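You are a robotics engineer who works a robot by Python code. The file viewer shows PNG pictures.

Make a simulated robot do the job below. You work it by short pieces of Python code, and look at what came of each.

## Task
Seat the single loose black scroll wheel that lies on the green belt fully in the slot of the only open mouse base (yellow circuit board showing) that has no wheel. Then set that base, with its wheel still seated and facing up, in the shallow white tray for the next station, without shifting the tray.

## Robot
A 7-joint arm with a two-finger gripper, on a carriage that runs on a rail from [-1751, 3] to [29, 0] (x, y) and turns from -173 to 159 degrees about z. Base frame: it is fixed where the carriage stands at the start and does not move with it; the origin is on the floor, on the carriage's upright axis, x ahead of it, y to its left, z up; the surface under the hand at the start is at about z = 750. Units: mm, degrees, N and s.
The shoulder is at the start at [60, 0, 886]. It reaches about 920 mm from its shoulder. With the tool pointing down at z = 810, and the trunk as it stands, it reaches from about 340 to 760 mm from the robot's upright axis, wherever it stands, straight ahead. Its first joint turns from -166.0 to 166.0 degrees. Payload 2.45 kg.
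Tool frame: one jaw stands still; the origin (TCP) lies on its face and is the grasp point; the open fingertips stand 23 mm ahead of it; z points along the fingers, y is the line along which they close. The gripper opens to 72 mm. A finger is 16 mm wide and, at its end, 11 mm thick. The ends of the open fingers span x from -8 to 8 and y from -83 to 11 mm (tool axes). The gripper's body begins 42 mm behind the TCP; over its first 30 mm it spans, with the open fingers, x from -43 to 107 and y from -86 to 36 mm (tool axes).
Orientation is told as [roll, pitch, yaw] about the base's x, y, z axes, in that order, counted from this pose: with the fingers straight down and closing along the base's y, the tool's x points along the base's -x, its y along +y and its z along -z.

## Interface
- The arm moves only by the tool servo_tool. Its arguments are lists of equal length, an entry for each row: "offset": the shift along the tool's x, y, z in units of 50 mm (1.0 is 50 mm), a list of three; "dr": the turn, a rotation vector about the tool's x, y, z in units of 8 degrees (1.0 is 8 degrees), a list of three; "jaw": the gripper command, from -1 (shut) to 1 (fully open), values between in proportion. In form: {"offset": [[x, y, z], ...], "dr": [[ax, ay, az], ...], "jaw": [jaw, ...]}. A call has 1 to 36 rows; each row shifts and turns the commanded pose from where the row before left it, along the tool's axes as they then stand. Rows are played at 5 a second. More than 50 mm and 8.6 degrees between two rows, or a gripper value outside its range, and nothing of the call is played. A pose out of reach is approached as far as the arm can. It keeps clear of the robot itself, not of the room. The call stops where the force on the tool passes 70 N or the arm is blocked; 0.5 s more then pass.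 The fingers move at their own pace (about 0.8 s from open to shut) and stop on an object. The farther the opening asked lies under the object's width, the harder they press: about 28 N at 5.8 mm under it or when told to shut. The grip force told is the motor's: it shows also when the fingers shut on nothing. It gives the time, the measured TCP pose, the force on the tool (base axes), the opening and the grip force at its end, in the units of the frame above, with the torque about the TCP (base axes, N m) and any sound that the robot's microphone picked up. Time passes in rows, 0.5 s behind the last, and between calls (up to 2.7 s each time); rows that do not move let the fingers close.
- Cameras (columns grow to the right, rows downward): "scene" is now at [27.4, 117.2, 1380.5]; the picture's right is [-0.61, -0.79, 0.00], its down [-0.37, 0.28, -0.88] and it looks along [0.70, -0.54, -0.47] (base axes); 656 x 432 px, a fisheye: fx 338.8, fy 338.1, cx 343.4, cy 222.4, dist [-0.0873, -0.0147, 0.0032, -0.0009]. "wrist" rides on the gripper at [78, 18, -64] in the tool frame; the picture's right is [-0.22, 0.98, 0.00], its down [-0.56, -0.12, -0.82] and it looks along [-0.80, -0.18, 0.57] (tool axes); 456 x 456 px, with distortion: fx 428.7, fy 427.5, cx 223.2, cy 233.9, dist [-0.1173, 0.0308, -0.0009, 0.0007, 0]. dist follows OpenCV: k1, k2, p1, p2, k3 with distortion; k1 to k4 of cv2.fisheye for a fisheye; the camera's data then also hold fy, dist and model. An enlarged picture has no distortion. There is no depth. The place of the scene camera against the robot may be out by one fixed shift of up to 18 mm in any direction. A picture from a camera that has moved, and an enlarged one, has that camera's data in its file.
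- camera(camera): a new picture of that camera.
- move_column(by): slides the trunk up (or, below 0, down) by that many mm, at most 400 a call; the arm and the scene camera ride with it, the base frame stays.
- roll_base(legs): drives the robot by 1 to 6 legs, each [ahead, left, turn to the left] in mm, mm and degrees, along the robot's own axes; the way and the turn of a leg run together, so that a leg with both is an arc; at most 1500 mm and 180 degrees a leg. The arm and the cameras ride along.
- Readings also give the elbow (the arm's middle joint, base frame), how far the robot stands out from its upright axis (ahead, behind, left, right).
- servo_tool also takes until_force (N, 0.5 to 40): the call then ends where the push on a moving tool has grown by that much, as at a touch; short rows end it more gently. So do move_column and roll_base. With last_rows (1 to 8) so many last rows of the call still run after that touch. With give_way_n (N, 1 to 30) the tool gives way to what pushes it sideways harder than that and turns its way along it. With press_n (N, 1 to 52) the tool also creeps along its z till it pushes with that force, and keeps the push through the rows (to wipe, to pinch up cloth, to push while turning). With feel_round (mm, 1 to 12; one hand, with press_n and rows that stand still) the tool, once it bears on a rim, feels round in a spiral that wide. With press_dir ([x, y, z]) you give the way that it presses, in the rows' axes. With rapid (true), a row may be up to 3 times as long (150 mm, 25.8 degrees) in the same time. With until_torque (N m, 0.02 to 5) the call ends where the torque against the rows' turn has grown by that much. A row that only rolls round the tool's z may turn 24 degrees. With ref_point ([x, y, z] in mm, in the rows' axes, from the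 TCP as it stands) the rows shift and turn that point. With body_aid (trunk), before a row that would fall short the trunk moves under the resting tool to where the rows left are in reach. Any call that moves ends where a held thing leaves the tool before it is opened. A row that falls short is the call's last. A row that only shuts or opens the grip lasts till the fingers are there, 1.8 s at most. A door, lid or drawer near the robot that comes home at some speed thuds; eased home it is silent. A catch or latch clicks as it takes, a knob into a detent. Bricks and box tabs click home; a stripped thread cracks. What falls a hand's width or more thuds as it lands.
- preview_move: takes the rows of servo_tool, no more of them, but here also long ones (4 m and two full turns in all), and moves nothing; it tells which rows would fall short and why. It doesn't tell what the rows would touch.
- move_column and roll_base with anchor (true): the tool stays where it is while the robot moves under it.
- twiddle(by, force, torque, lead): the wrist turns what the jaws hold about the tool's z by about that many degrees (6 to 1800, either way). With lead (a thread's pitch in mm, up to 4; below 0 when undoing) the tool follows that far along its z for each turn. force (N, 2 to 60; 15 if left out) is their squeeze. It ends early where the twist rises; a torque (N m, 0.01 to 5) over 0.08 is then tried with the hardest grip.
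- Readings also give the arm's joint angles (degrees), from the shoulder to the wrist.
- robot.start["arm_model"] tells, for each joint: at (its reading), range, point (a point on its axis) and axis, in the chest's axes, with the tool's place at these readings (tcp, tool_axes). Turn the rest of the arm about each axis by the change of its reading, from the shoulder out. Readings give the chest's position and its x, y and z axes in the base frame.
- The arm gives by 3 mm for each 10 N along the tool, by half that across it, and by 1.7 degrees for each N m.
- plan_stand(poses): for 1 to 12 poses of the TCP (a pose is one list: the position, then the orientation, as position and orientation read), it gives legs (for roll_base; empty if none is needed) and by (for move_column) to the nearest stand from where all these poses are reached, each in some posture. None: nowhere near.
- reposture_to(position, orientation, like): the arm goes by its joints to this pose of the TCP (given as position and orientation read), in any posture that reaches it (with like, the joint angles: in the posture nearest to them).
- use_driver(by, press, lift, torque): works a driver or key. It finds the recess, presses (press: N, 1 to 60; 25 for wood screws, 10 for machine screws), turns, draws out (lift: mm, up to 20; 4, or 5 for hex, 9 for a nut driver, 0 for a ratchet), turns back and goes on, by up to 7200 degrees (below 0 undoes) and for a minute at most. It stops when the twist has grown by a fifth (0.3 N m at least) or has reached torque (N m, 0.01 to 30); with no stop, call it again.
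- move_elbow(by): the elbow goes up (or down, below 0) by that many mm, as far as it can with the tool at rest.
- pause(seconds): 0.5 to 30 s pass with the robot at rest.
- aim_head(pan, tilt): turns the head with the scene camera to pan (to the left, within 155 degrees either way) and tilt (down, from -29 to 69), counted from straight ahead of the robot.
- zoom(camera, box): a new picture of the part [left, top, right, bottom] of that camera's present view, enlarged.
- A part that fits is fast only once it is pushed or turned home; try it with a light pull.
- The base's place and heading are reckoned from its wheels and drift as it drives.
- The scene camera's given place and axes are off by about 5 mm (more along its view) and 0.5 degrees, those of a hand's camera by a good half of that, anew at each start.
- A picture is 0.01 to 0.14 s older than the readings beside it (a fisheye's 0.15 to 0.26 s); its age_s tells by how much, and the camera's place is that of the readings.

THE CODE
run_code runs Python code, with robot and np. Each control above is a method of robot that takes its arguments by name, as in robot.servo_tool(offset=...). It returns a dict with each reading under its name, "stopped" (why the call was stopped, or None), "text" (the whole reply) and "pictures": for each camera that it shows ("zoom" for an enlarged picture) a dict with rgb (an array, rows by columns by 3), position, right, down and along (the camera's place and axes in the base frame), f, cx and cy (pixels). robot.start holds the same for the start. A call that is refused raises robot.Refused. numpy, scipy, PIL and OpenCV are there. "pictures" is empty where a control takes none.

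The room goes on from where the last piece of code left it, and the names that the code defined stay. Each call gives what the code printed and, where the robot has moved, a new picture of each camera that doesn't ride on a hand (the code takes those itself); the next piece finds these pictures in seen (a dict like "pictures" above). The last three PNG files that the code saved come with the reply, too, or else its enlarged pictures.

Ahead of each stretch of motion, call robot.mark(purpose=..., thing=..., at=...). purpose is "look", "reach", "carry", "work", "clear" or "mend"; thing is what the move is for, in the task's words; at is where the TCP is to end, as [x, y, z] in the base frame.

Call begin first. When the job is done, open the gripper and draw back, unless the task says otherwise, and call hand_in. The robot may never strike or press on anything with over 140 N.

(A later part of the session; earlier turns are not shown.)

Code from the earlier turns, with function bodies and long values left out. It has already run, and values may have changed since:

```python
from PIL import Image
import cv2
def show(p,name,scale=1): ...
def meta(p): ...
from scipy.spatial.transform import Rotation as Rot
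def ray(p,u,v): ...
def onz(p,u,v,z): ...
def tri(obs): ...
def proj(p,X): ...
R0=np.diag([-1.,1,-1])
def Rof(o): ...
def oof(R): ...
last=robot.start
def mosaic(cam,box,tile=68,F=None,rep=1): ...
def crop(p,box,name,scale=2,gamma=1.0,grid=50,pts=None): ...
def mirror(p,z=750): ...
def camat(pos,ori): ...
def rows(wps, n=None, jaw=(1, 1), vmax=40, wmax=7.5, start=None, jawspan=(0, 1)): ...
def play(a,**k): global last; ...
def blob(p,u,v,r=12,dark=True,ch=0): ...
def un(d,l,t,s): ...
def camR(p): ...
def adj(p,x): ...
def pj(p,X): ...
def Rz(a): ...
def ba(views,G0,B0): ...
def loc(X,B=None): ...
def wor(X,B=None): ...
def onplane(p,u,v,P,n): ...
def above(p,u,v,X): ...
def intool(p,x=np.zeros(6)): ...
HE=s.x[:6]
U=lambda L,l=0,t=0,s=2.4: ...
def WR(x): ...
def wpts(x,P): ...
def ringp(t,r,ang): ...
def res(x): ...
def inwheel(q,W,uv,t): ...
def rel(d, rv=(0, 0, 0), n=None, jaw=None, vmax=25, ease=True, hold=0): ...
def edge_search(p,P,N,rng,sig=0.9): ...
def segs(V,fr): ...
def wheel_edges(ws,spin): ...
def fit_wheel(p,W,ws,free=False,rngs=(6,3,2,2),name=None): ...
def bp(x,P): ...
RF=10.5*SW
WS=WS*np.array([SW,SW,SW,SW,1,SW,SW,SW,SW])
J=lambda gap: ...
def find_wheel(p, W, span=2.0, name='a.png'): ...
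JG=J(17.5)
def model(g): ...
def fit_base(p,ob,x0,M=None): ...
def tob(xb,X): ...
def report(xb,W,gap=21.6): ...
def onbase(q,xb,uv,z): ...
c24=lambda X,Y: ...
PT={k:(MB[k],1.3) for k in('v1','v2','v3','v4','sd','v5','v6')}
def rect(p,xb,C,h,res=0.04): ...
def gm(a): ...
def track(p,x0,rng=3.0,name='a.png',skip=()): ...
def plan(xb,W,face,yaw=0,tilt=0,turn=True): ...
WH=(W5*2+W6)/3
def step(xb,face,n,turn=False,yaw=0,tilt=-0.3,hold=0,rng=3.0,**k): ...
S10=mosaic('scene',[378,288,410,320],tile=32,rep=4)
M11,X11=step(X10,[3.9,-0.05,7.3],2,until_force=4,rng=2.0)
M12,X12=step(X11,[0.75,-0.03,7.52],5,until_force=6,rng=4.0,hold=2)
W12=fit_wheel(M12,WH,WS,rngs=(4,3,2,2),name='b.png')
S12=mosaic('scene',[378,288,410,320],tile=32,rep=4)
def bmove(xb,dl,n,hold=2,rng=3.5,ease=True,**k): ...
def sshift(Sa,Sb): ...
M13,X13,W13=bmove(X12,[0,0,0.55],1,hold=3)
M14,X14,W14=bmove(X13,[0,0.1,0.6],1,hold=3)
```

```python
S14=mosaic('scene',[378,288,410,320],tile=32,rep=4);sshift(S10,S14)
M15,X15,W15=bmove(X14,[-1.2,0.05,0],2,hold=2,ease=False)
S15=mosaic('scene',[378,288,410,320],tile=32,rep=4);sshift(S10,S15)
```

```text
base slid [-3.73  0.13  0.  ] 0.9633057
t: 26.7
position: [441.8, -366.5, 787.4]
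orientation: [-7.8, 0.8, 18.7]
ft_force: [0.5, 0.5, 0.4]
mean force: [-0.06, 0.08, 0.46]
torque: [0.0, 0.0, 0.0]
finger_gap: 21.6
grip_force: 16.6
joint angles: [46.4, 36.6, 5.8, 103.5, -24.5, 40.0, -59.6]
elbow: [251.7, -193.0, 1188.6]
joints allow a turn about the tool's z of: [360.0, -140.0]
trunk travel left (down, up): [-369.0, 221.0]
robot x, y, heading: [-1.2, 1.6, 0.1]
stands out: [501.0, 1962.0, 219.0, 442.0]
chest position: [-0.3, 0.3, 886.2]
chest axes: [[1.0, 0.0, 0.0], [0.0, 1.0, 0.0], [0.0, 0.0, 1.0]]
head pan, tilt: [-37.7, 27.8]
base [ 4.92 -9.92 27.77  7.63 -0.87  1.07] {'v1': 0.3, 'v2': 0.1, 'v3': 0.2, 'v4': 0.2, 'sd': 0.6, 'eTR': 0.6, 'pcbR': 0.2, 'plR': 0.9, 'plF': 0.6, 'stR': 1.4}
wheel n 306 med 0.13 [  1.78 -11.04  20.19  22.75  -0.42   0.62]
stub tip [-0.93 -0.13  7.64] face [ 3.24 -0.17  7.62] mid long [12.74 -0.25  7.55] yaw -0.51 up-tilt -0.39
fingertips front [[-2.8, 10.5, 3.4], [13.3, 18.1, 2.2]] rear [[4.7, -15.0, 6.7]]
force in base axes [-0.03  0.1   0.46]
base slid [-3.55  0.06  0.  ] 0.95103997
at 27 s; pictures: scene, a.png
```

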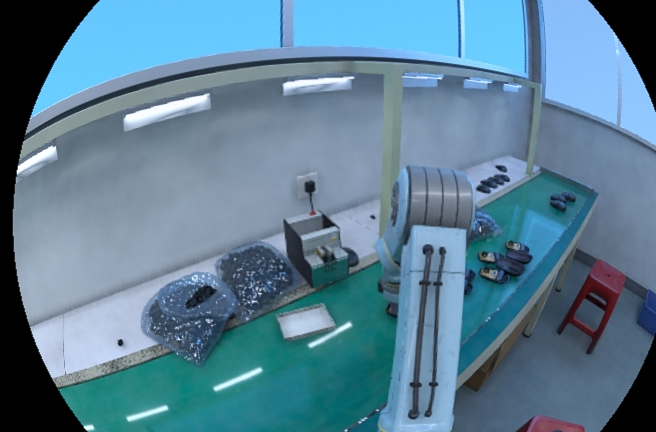

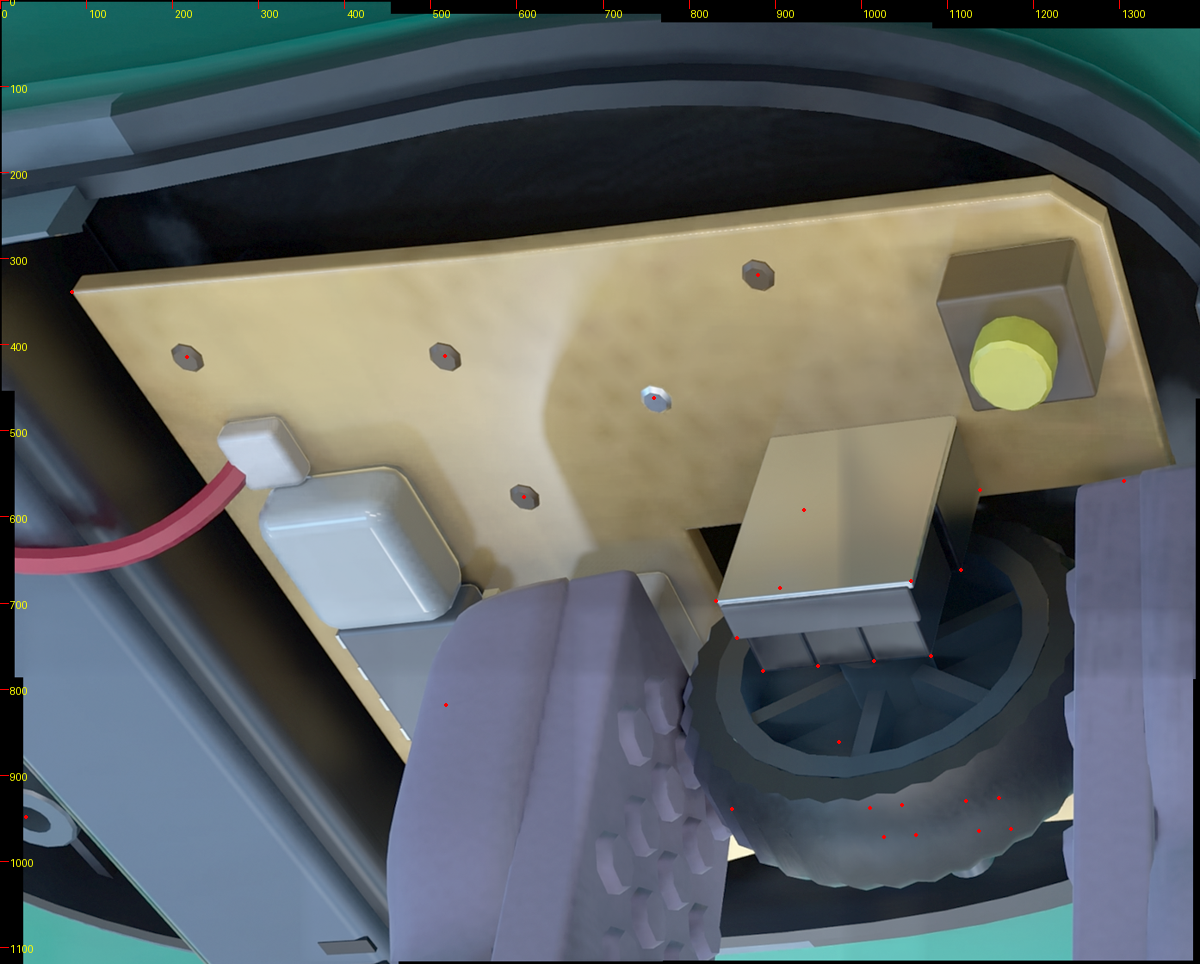

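```python
M16,X16,W16=bmove(X15,[-1.6,0.1,0],3,hold=2,ease=False)
S16=mosaic('scene',[378,288,410,320],tile=32,rep=4);sshift(S10,S16)
```

```text
t: 27.8
position: [439.2, -367.9, 785.2]
orientation: [-7.8, 0.8, 18.7]
ft_force: [-0.3, 0.5, 0.2]
mean force: [0.25, 0.37, -0.01]
torque: [0.01, 0.02, 0.01]
finger_gap: 21.6
grip_force: 16.6
joint angles: [46.7, 36.5, 5.8, 103.7, -24.4, 39.9, -59.8]
elbow: [248.3, -195.8, 1192.6]
joints allow a turn about the tool's z of: [360.0, -140.0]
trunk travel left (down, up): [-369.0, 221.0]
robot x, y, heading: [-1.2, 1.6, 0.1]
stands out: [498.0, 1962.0, 218.0, 443.0]
chest position: [-0.3, 0.3, 886.2]
chest axes: [[1.0, 0.0, 0.0], [0.0, 1.0, 0.0], [0.0, 0.0, 1.0]]
head pan, tilt: [-37.7, 27.8]
base [  4.63 -10.07  27.78   7.63  -1.03   2.  ] {'v1': 0.3, 'v2': 0.1, 'v3': 0.2, 'v4': 0.3, 'sd': 0.6, 'pcbR': 0.2, 'plR': 1.0, 'plF': 0.4, 'stR': 1.2}
wheel n 305 med 0.15 [  1.77 -11.04  20.2   22.74  -0.39   0.64]
stub tip [-1.21  0.04  7.63] face [ 2.96 -0.06  7.6 ] mid long [12.46 -0.3   7.52] yaw -1.44 up-tilt -0.45
fingertips front [[-2.9, 10.7, 3.4], [13.3, 18.1, 2.2]] rear [[4.2, -14.9, 6.7]]
force in base axes [ 0.36  0.27 -0.01]
base slid [-5.9   0.02  0.  ] 0.89242435
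at 28 s; pictures: scene, a.png
```

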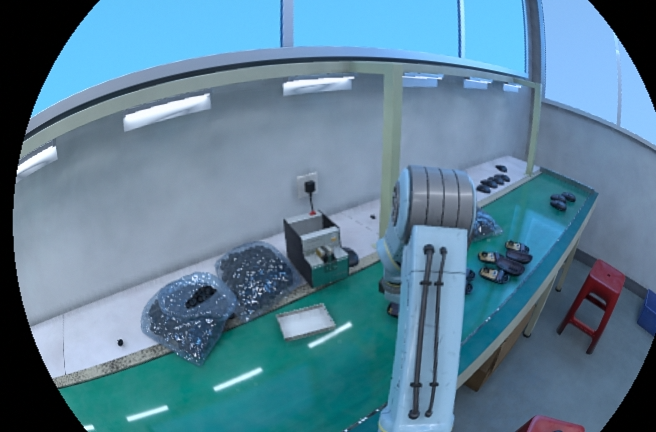

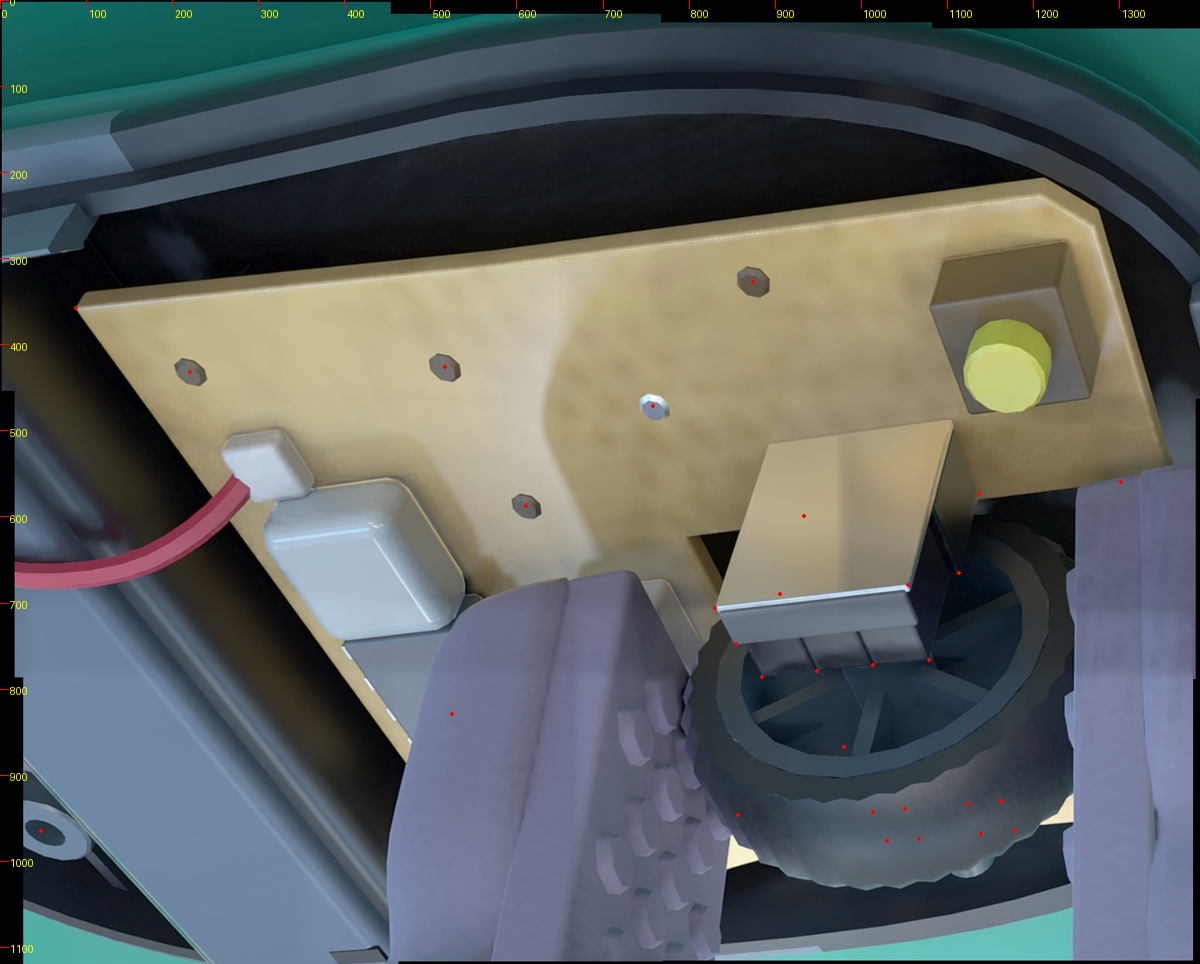

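```python
print({k:PT[k][0] for k in('stR','plR','plF')})
def toolinbase(xb):
    Rb=R0@WR(xb);return -Rb.T@xb[:3],oof(Rb.T)
def xb_of(pos,ori):
    R=Rof(ori);return np.r_[-R.T@np.array(pos,float),Rot.from_matrix(R0@R.T).as_euler('xyz',degrees=True)]
p0,o0=toolinbase(X16);print(p0,o0)
robot.mark(purpose='clear',thing='scroll wheel resting in the slot',at=[439,-366,808])
a=rows([(p0+[0,1.0,1.5],o0),(p0+[0,2.0,21],o0)],start=(p0,o0),n=5,jaw=(J(28),J(28)))
a={'offset':[[0,0,0]]*2+a['offset'],'dr':[[0,0,0]]*2+a['dr'],'jaw':[J(23.5),J(28)]+a['jaw']}
play(a)
M17=mosaic('wrist',[20,0,240,175],rep=2)
X17=track(M17,xb_of(p0+[0,2,21],o0),4)
def wheel_guess(xb,face,spin,yaw=0):
    return np.r_[bp(xb,face)[0],(Rot.from_matrix(WR(xb))*Rot.from_euler('xyz',[spin,0,yaw],degrees=True)).as_euler('xyz',degrees=True)]
W17=find_wheel(M17,wheel_guess(X17,[3,0,7.4],15,-1),0.6,name='b.png');report(X17,W17)
```

```text
{'stR': array([-2.31, -4.95, 12.09]), 'plR': array([-4.72, -5.04, 12.09]), 'plF': array([-4.75,  4.99, 12.09])}
[ 5.48 13.49 26.12] [-7.66  0.75 -2.12]
t: 29.8
position: [439.3, -365.0, 807.4]
orientation: [-7.8, 0.8, 18.7]
ft_force: [-0.3, -0.8, -0.6]
torque: [-0.02, 0.01, 0.04]
finger_gap: 27.6
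grip_force: 0.0
joint angles: [46.9, 34.3, 6.3, 103.5, -24.6, 42.8, -61.2]
elbow: [240.2, -186.5, 1200.2]
joints allow a turn about the tool's z of: [360.0, -130.0]
trunk travel left (down, up): [-369.0, 221.0]
robot x, y, heading: [-1.2, 1.6, 0.1]
stands out: [498.0, 1962.0, 219.0, 440.0]
chest position: [-0.3, 0.3, 886.2]
chest axes: [[1.0, 0.0, -0.0001], [0.0, 1.0, 0.0], [0.0001, 0.0, 1.0]]
head pan, tilt: [-37.7, 27.8]
base [  4.21 -10.15  49.33   7.56  -1.     1.99] {'v1': 0.1, 'v2': 0.2, 'v3': 0.1, 'v4': 0.2, 'sd': 0.4, 'v6': 0.3, 'chip': 0.2, 'post2': 0.6, 'eTF': 1.4, 'eTR': 0.3, 'pcbR': 0.5, 'plF': 0.8, 'sFE': 0.5}
wheel n 97 med 0.69 [  0.92 -10.92  41.74  23.75  -2.07   2.98]
stub tip [-0.77  0.04  7.51] face [3.4  0.12 7.58] mid long [12.9   0.3   7.73] yaw 1.12 up-tilt 0.93
fingertips front [[-3.0, 13.7, 24.8], [13.3, 21.0, 23.5]] rear [[4.1, -12.0, 28.1]]
at 30 s; pictures: scene, a.png, b.png
```

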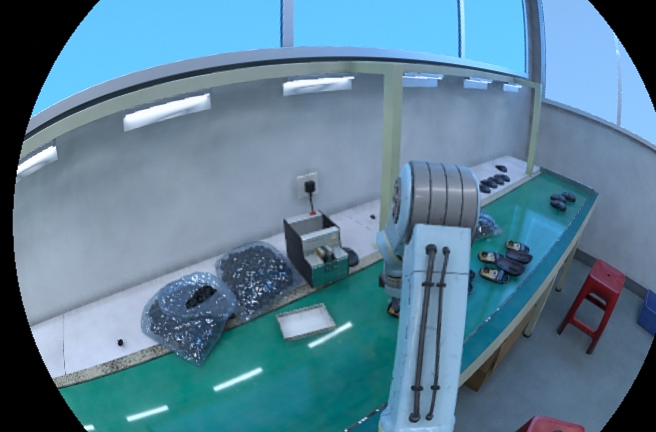

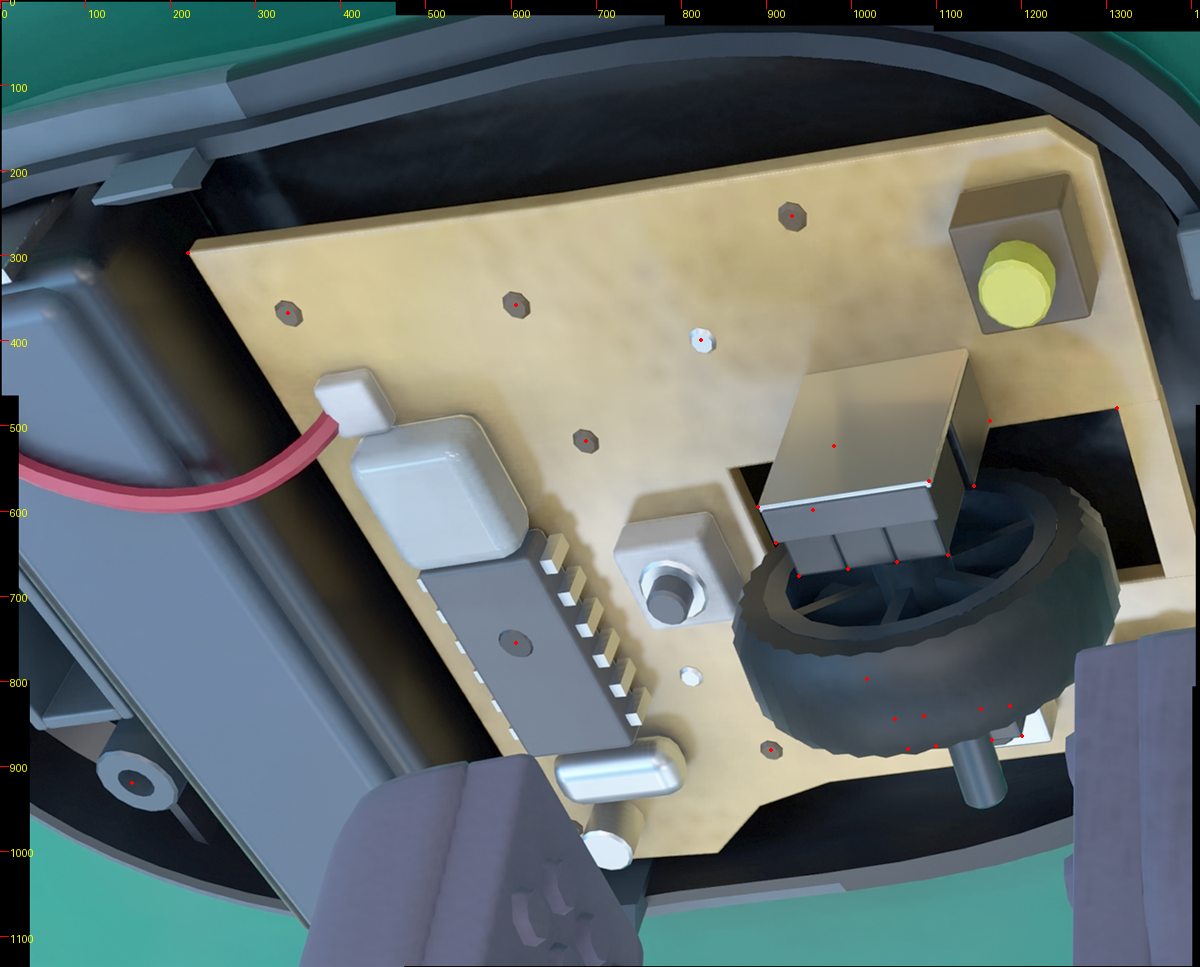

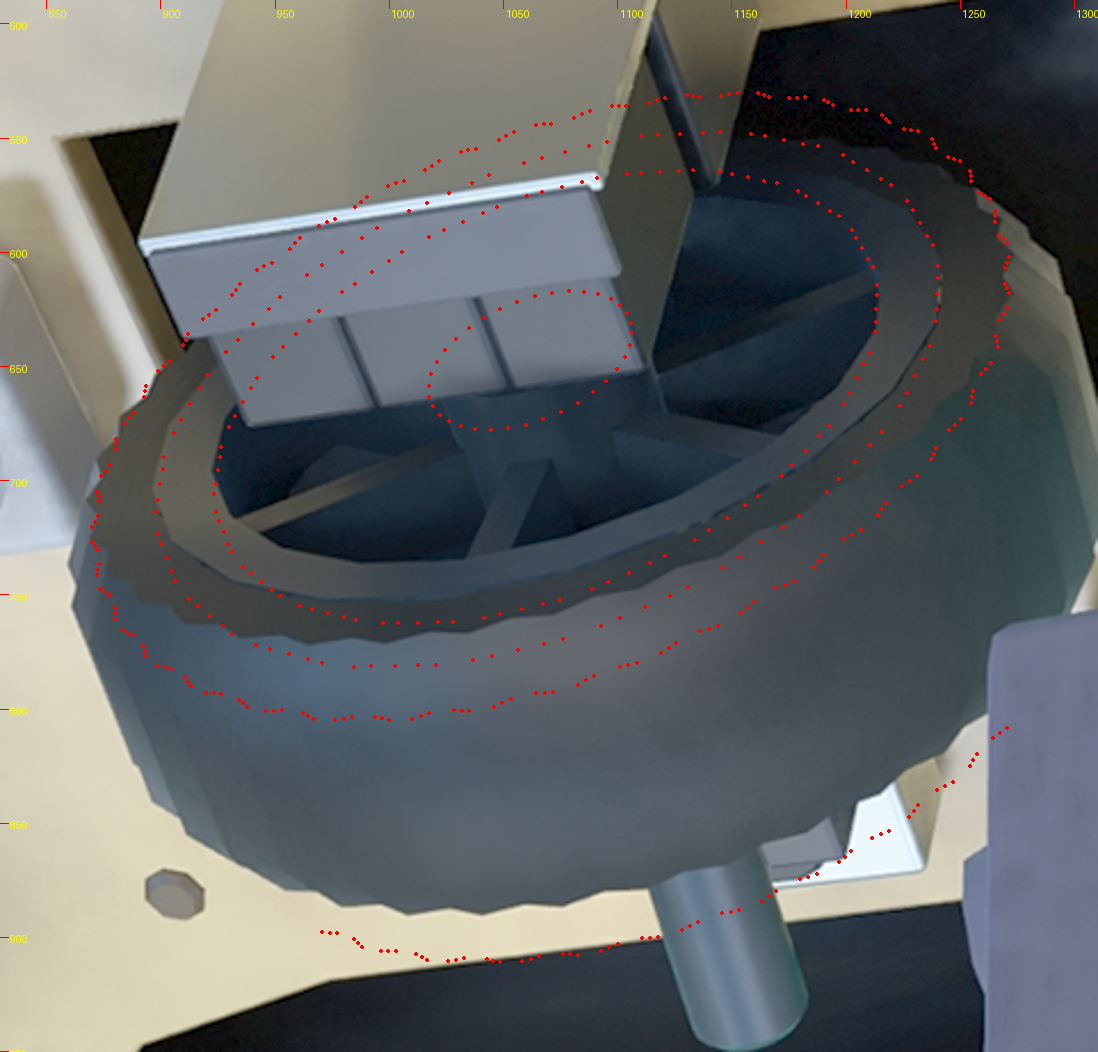

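```python
import io,contextlib
def wscore(p,W):
    q=intool(p,HE);X,D=wheel_edges(WS,W[3]);P=pj(q,wpts(W,X));T=pj(q,wpts(W,X+D*.01))-P;T/=np.linalg.norm(T,axis=1)[:,None];N=np.stack([T[:,1],-T[:,0]],1)
    E,g=edge_search(p,P,N,2);return int(((np.linalg.norm(E-P,axis=1)<.5)&(g>1.5)).sum())
R_=[]
for tilt in(7,9,11,13):
    for sp in(15,20,25):
        W=np.r_[bp(X17,[3.2,0,7.6])[0],(Rot.from_matrix(WR(X17))*Rot.from_euler('xyz',[sp,-tilt,1],degrees=True)).as_euler('xyz',degrees=True)]
        with contextlib.redirect_stdout(io.StringIO()): W=fit_wheel(M17,W,WS,rngs=(10,8,6,4,3,2,2))
        R_.append((wscore(M17,W),W))
R_.sort(key=lambda r:-r[0])
for s_,W in R_[:4]: print(s_,W);report(X17,W)
W17=fit_wheel(M17,R_[0][1],WS,rngs=(2,),name='b.png')
S17=mosaic('scene',[378,288,410,320],tile=32,rep=6);crop(S17,[240,280,420,450],'c.png',6,0.6,20)
```

```text
334 [  0.29 -11.14  43.18  23.24  -9.55   0.82]
stub tip [-0.13 -0.31  5.55] face [ 3.99 -0.32  6.17] mid long [13.39 -0.32  7.6 ] yaw -0.02 up-tilt 8.62
fingertips front [[-3.0, 13.7, 24.8], [13.3, 21.0, 23.5]] rear [[4.1, -12.0, 28.1]]
334 [  0.29 -11.14  43.18  23.23  -9.54   0.82]
stub tip [-0.13 -0.32  5.54] face [ 4.   -0.32  6.17] mid long [13.39 -0.32  7.59] yaw -0.03 up-tilt 8.62
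fingertips front [[-3.0, 13.7, 24.8], [13.3, 21.0, 23.5]] rear [[4.1, -12.0, 28.1]]
334 [  0.29 -11.14  43.18  23.24  -9.55   0.82]
stub tip [-0.13 -0.31  5.55] face [ 3.99 -0.32  6.17] mid long [13.39 -0.32  7.6 ] yaw -0.02 up-tilt 8.62
fingertips front [[-3.0, 13.7, 24.8], [13.3, 21.0, 23.5]] rear [[4.1, -12.0, 28.1]]
334 [  0.29 -11.14  43.18  23.24  -9.55   0.82]
stub tip [-0.13 -0.31  5.55] face [ 3.99 -0.32  6.17] mid long [13.39 -0.32  7.6 ] yaw -0.02 up-tilt 8.62
fingertips front [[-3.0, 13.7, 24.8], [13.3, 21.0, 23.5]] rear [[4.1, -12.0, 28.1]]
wheel n 344 med 0.09 [  0.29 -11.14  43.18  23.24  -9.55   0.82]
at 30 s; pictures: b.png, c.png
```

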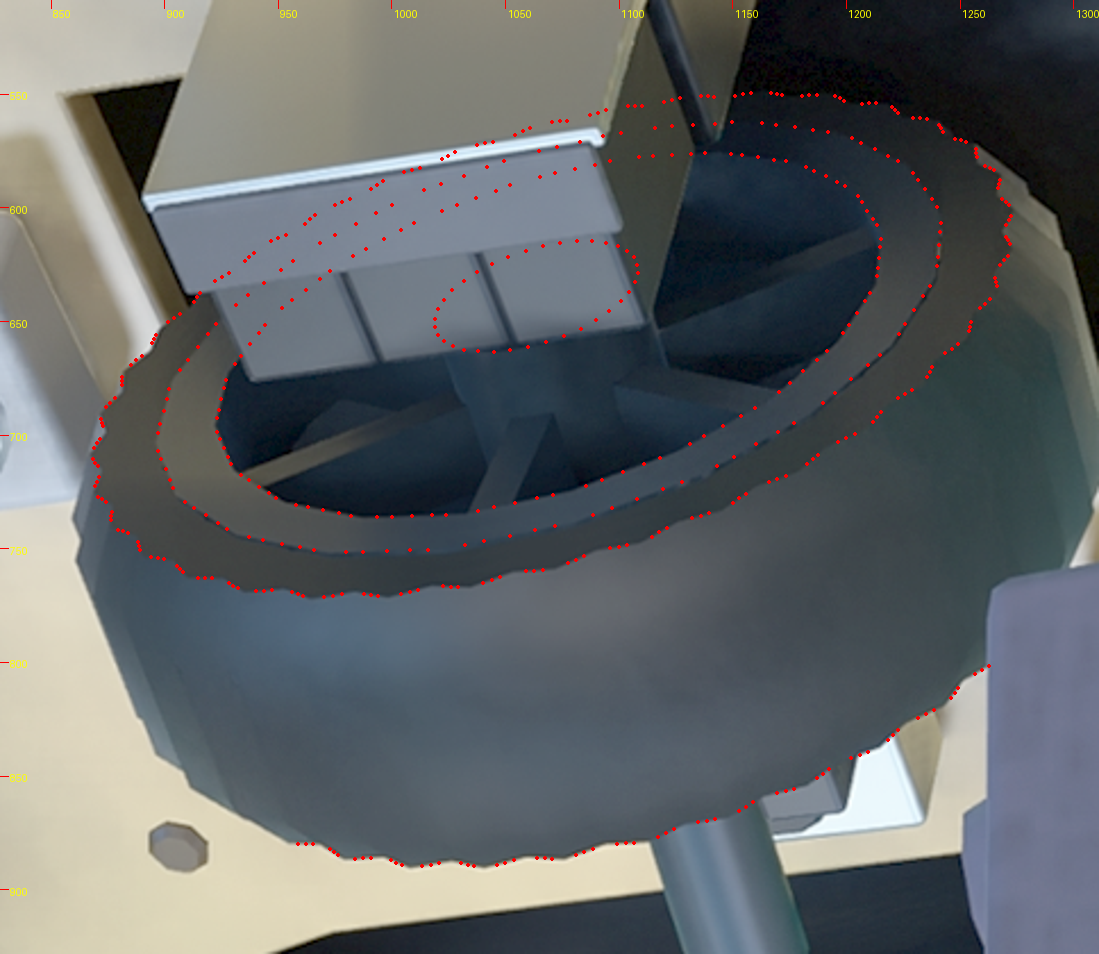

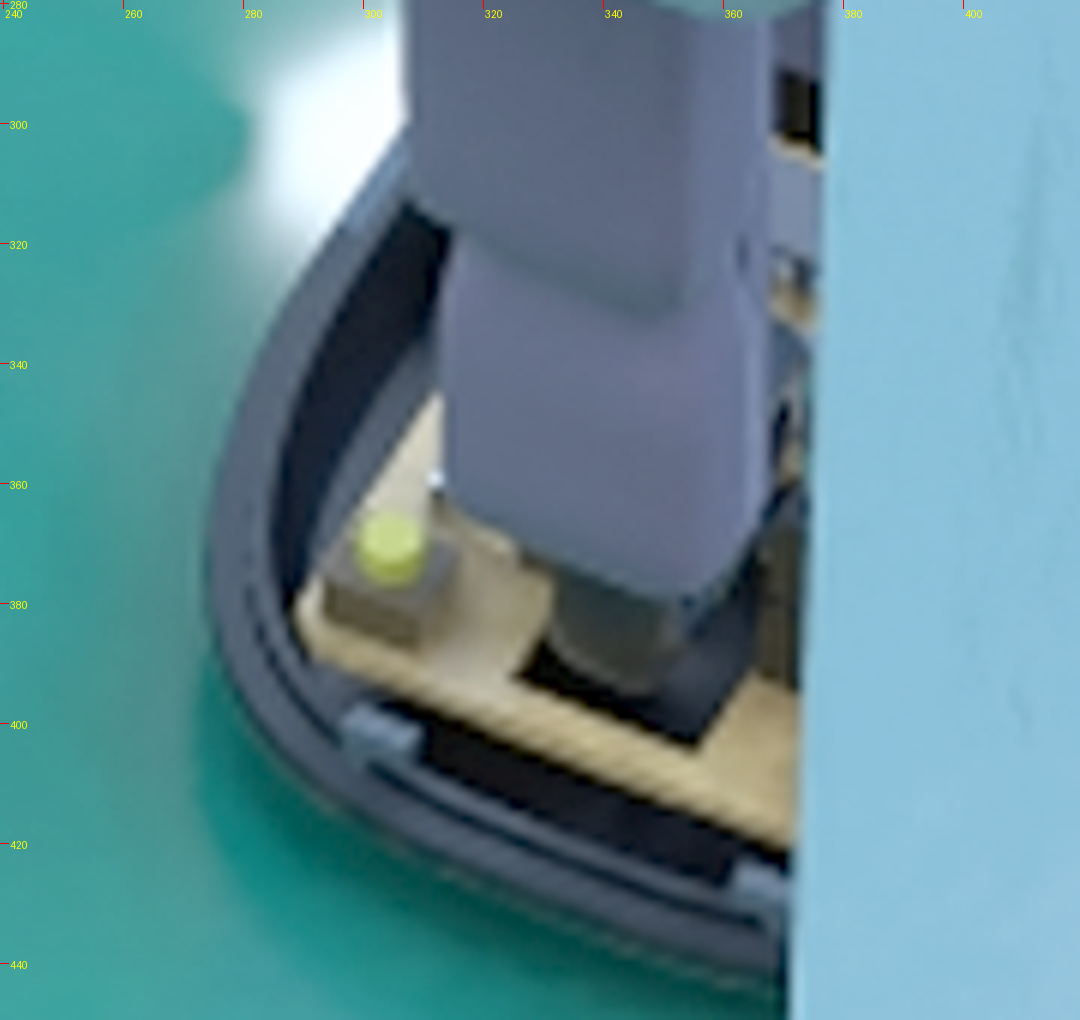

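```python
k=1.0014;RF*=k;WS=WS*np.array([k,k,k,k,1,k,k,k,k]);W17=fit_wheel(M17,W17,WS,rngs=(2,2));report(X17,W17)
def wheel_in_base(xb,W): return tob(xb,W[:3])[0],WR(xb).T@WR(W)
def wheel_from(xb,wb): return np.r_[bp(xb,wb[0])[0],Rot.from_matrix(WR(xb)@wb[1]).as_euler('xyz',degrees=True)]
wb=wheel_in_base(X17,W17);cen=wb[0]+wb[1]@[3.33,0,0]
og=np.array([-7.2,-4.3,-1.2]);pg=cen-Rof(og)@[-1.2,-12.0,20.2];print(cen,pg)
p0,o0=toolinbase(X17);p1=pg+Rof(og)@[0,0.6,-7];print(p0,o0,p1)
robot.mark(purpose='mend',thing='scroll wheel that slipped out of the socket: grip it anew and press it home',at=[440,-367,785])
play(rows([(p1,og)],start=(p0,o0),n=4,jaw=(J(28),J(28))))
M18=mosaic('wrist',[20,10,240,205],rep=2)
X18=track(M18,xb_of(p1,og),4);W18=fit_wheel(M18,wheel_from(X18,wb),WS,rngs=(5,3,2,2));report(X18,W18,27.6)
print(toolinbase(X18),'centre in tool',wpts(W18,[3.33,0,0]))
```

```text
wheel n 344 med 0.09 [  0.18 -11.18  43.33  23.24  -9.55   0.82]
stub tip [-0.03 -0.38  5.4 ] face [ 4.1  -0.38  6.03] mid long [13.49 -0.38  7.45] yaw -0.02 up-tilt 8.62
fingertips front [[-3.0, 13.7, 24.8], [13.3, 21.0, 23.5]] rear [[4.1, -12.0, 28.1]]
[ 7.39 -0.38  6.53] [ 5.11 14.11 24.92]
[ 5.43 16.39 47.49] [-7.59  0.73 -2.11] [ 4.62 15.59 31.77]
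t: 31.1
position: [438.7, -366.8, 791.9]
orientation: [-7.3, -4.6, 19.5]
ft_force: [-0.6, -0.4, -0.1]
torque: [0.01, -0.02, 0.0]
finger_gap: 27.6
grip_force: 0.1
joint angles: [52.1, 35.4, 10.7, 105.4, -19.7, 36.5, -64.1]
elbow: [227.2, -205.8, 1195.6]
joints allow a turn about the tool's z of: [360.0, -140.0]
trunk travel left (down, up): [-369.0, 221.0]
robot x, y, heading: [-1.2, 1.6, 0.1]
stands out: [479.0, 1962.0, 219.0, 444.0]
chest position: [-0.3, 0.4, 886.2]
chest axes: [[1.0, 0.0, 0.0], [0.0, 1.0, -0.0001], [0.0, 0.0001, 1.0]]
head pan, tilt: [-37.7, 27.8]
base [  5.94 -10.64  32.87   7.3    4.5    1.72] {'v1': 0.2, 'v2': 0.1, 'v3': 0.1, 'v4': 0.1, 'eTR': 0.2, 'pcbR': 0.6, 'plR': 0.4, 'plF': 0.7, 'stR': 2.0, 'sFE': 0.6}
wheel n 304 med 0.11 [  1.38 -11.62  27.25  22.82  -4.14   0.7 ]
stub tip [-0.05 -0.36  5.42] face [ 4.07 -0.36  6.05] mid long [13.46 -0.34  7.49] yaw 0.08 up-tilt 8.70
fingertips front [[-2.5, 11.8, 8.3], [13.7, 19.5, 8.6]] rear [[4.5, -19.7, 12.9]]
(array([ 3.66, 14.59, 31.66]), array([-7.18, -4.68, -1.14])) centre in tool [[ -1.94 -11.58  27.01]]
at 31 s; pictures: scene, a.png
```

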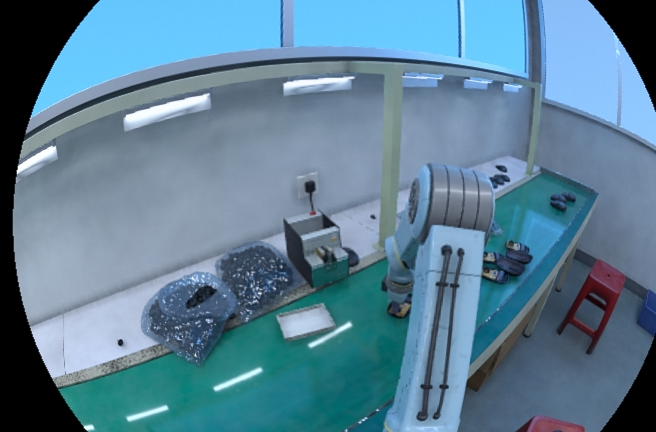

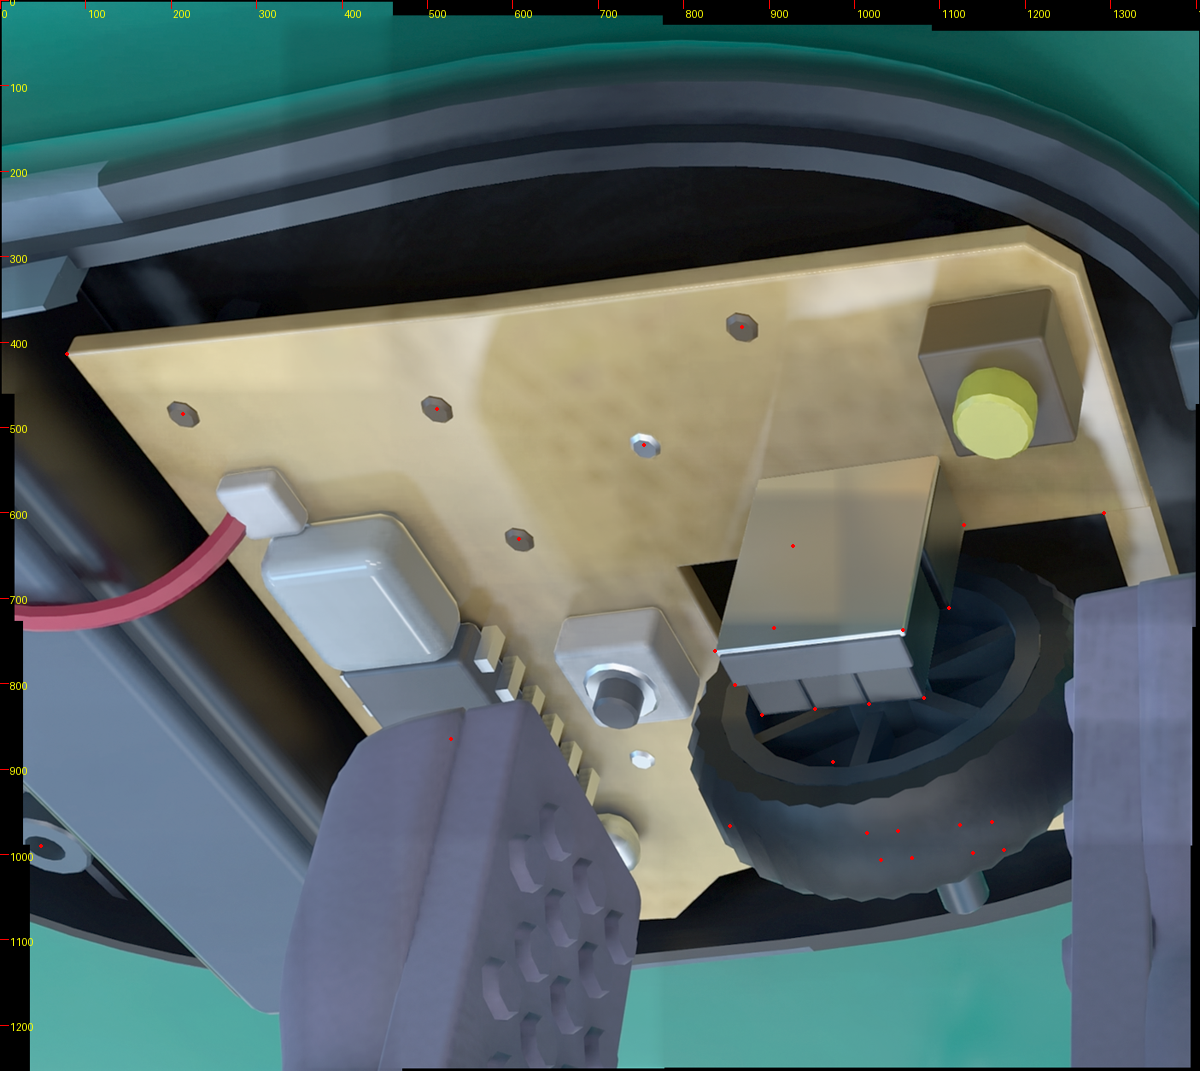

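```python
play(rel([-0.5,0.15,6.8],n=3,jaw=J(28)),until_force=4)
M19=mosaic('wrist',[20,20,240,205],rep=2)
X19=track(M19,X18-[-.5,.15,6.8,0,0,0],3);W19=fit_wheel(M19,wheel_from(X19,wb),WS,rngs=(5,3,2,2));report(X19,W19,27.6)
c19=wpts(W19,[3.33,0,0])[0];print('centre in tool',c19)
if 19.5<c19[2]<20.7 and -12.9<c19[1] and wscore(M19,W19)>180:
    JG=J(15)
    dy=(c19[1]+11.15)/50
    play(dict(offset=[[0,dy,0],[0,0,0],[0,0,0]],dr=[[0,0,0]]*3,jaw=[J(24),J(20.5),JG]))
    M20=mosaic('wrist',[20,20,240,205],rep=2)
    X20=track(M20,X19,3);W20=find_wheel(M20,np.r_[W19[0],-11,W19[2:]],0.8,'b.png');report(X20,W20)
```

```text
t: 32.2
position: [439.7, -367.5, 784.7]
orientation: [-7.3, -4.6, 19.5]
ft_force: [0.7, 0.2, 0.2]
torque: [-0.02, -0.01, -0.03]
finger_gap: 27.6
grip_force: 0.0
joint angles: [51.7, 36.2, 10.4, 105.5, -19.6, 35.5, -63.4]
elbow: [231.0, -206.5, 1191.7]
joints allow a turn about the tool's z of: [360.0, -140.0]
trunk travel left (down, up): [-369.0, 221.0]
robot x, y, heading: [-1.2, 1.6, 0.1]
stands out: [481.0, 1962.0, 218.0, 443.0]
chest position: [-0.3, 0.3, 886.2]
chest axes: [[1.0, 0.0, 0.0], [0.0, 1.0, 0.0], [0.0, 0.0, 1.0]]
head pan, tilt: [-37.7, 27.8]
base [  7.53 -12.2   25.97   7.31   4.46   1.71] {'v1': 0.3, 'v2': 0.1, 'v3': 0.2, 'v4': 0.4, 'eTR': 0.2, 'plR': 0.9, 'plF': 0.9, 'stR': 2.5, 'sFE': 0.1}
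wheel n 264 med 0.1 [  3.03 -13.16  20.3   22.86  -4.29   0.63]
stub tip [-0.1  -0.32  5.46] face [ 4.02 -0.31  6.1 ] mid long [13.4  -0.31  7.55] yaw 0.04 up-tilt 8.82
fingertips front [[-0.3, 12.5, 1.4], [15.8, 20.1, 1.7]] rear [[6.7, -19.0, 6.0]]
centre in tool [ -0.29 -13.12  20.05]
at 32 s; pictures: scene, a.png
```

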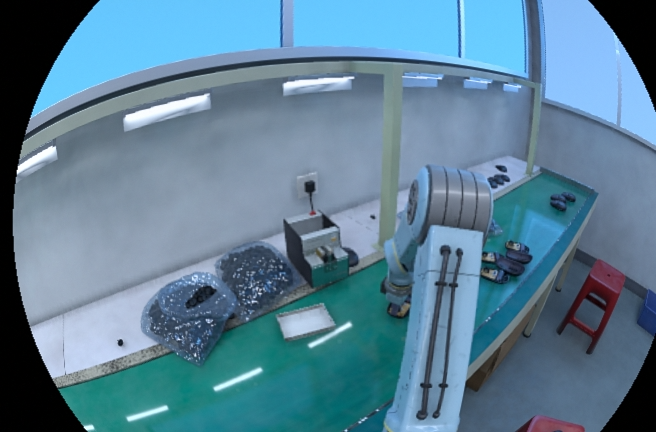

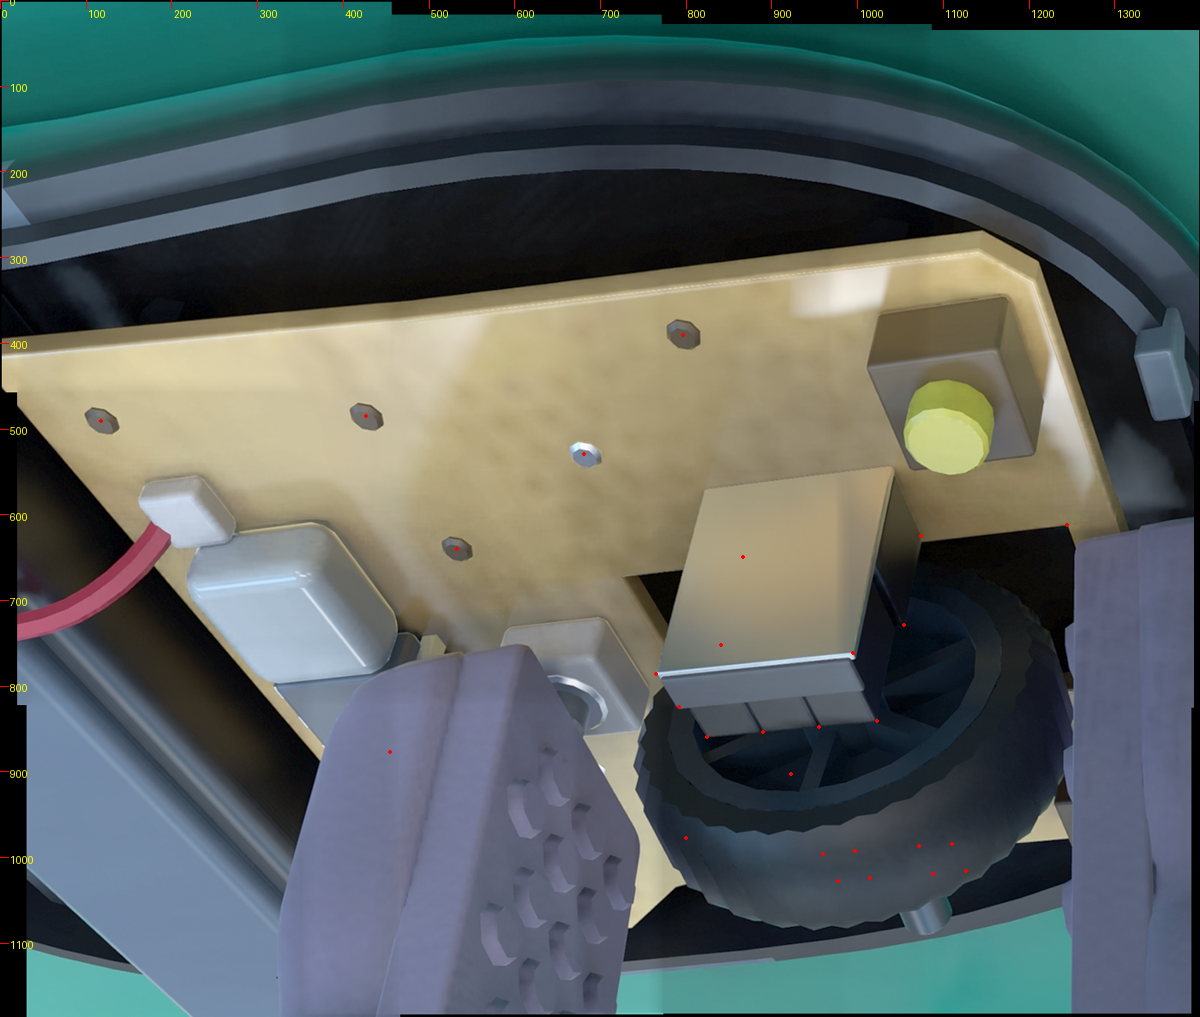

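```python
JG=J(15)
play(dict(offset=[[0,-1.3/50,0],[0,0,0],[0,0,0],[0,0,0]],dr=[[0,0,0]]*4,jaw=[J(28),J(24),J(20.5),JG]))
M20=mosaic('wrist',[20,20,240,205],rep=2)
X20=track(M20,X19+[0,2,0,0,0,0],3);W20=find_wheel(M20,np.r_[W19[0],-11,W19[2:]],1.2,'b.png');report(X20,W20);print(wscore(M20,W20))
```

```text
t: 33.4
position: [439.3, -369.3, 785.0]
orientation: [-7.4, -4.6, 19.6]
ft_force: [0.5, -0.2, 3.3]
mean force: [-0.1, -0.12, 2.59]
torque: [-0.06, -0.01, 0.0]
finger_gap: 21.6
grip_force: 26.8
joint angles: [51.7, 36.3, 10.3, 105.2, -19.8, 35.6, -63.5]
elbow: [233.5, -206.5, 1190.0]
joints allow a turn about the tool's z of: [360.0, -140.0]
trunk travel left (down, up): [-369.0, 221.0]
robot x, y, heading: [-1.2, 1.6, 0.1]
stands out: [481.0, 1962.0, 219.0, 445.0]
chest position: [-0.4, 0.4, 886.2]
chest axes: [[1.0, 0.0, 0.0001], [0.0, 1.0, -0.0001], [-0.0001, 0.0001, 1.0]]
head pan, tilt: [-37.7, 27.8]
base [ 6.78 -9.74 25.9   7.46  4.33  1.58] {'v1': 0.4, 'v2': 0.2, 'v3': 0.4, 'v4': 0.4, 'eTR': 0.2, 'pcbR': 0.5, 'plR': 0.3, 'plF': 0.9, 'stR': 2.3}
wheel n 265 med 0.11 [  2.24 -11.16  20.28  23.88  -4.08   3.  ]
stub tip [-0.07 -0.94  5.5 ] face [ 4.06 -0.76  6.09] mid long [13.45 -0.35  7.44] yaw 2.52 up-tilt 8.16
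fingertips front [[-1.2, 10.1, 1.5], [15.0, 17.7, 1.8]] rear [[6.1, -15.5, 5.4]]
255
at 33 s; pictures: scene, a.png, b.png
```

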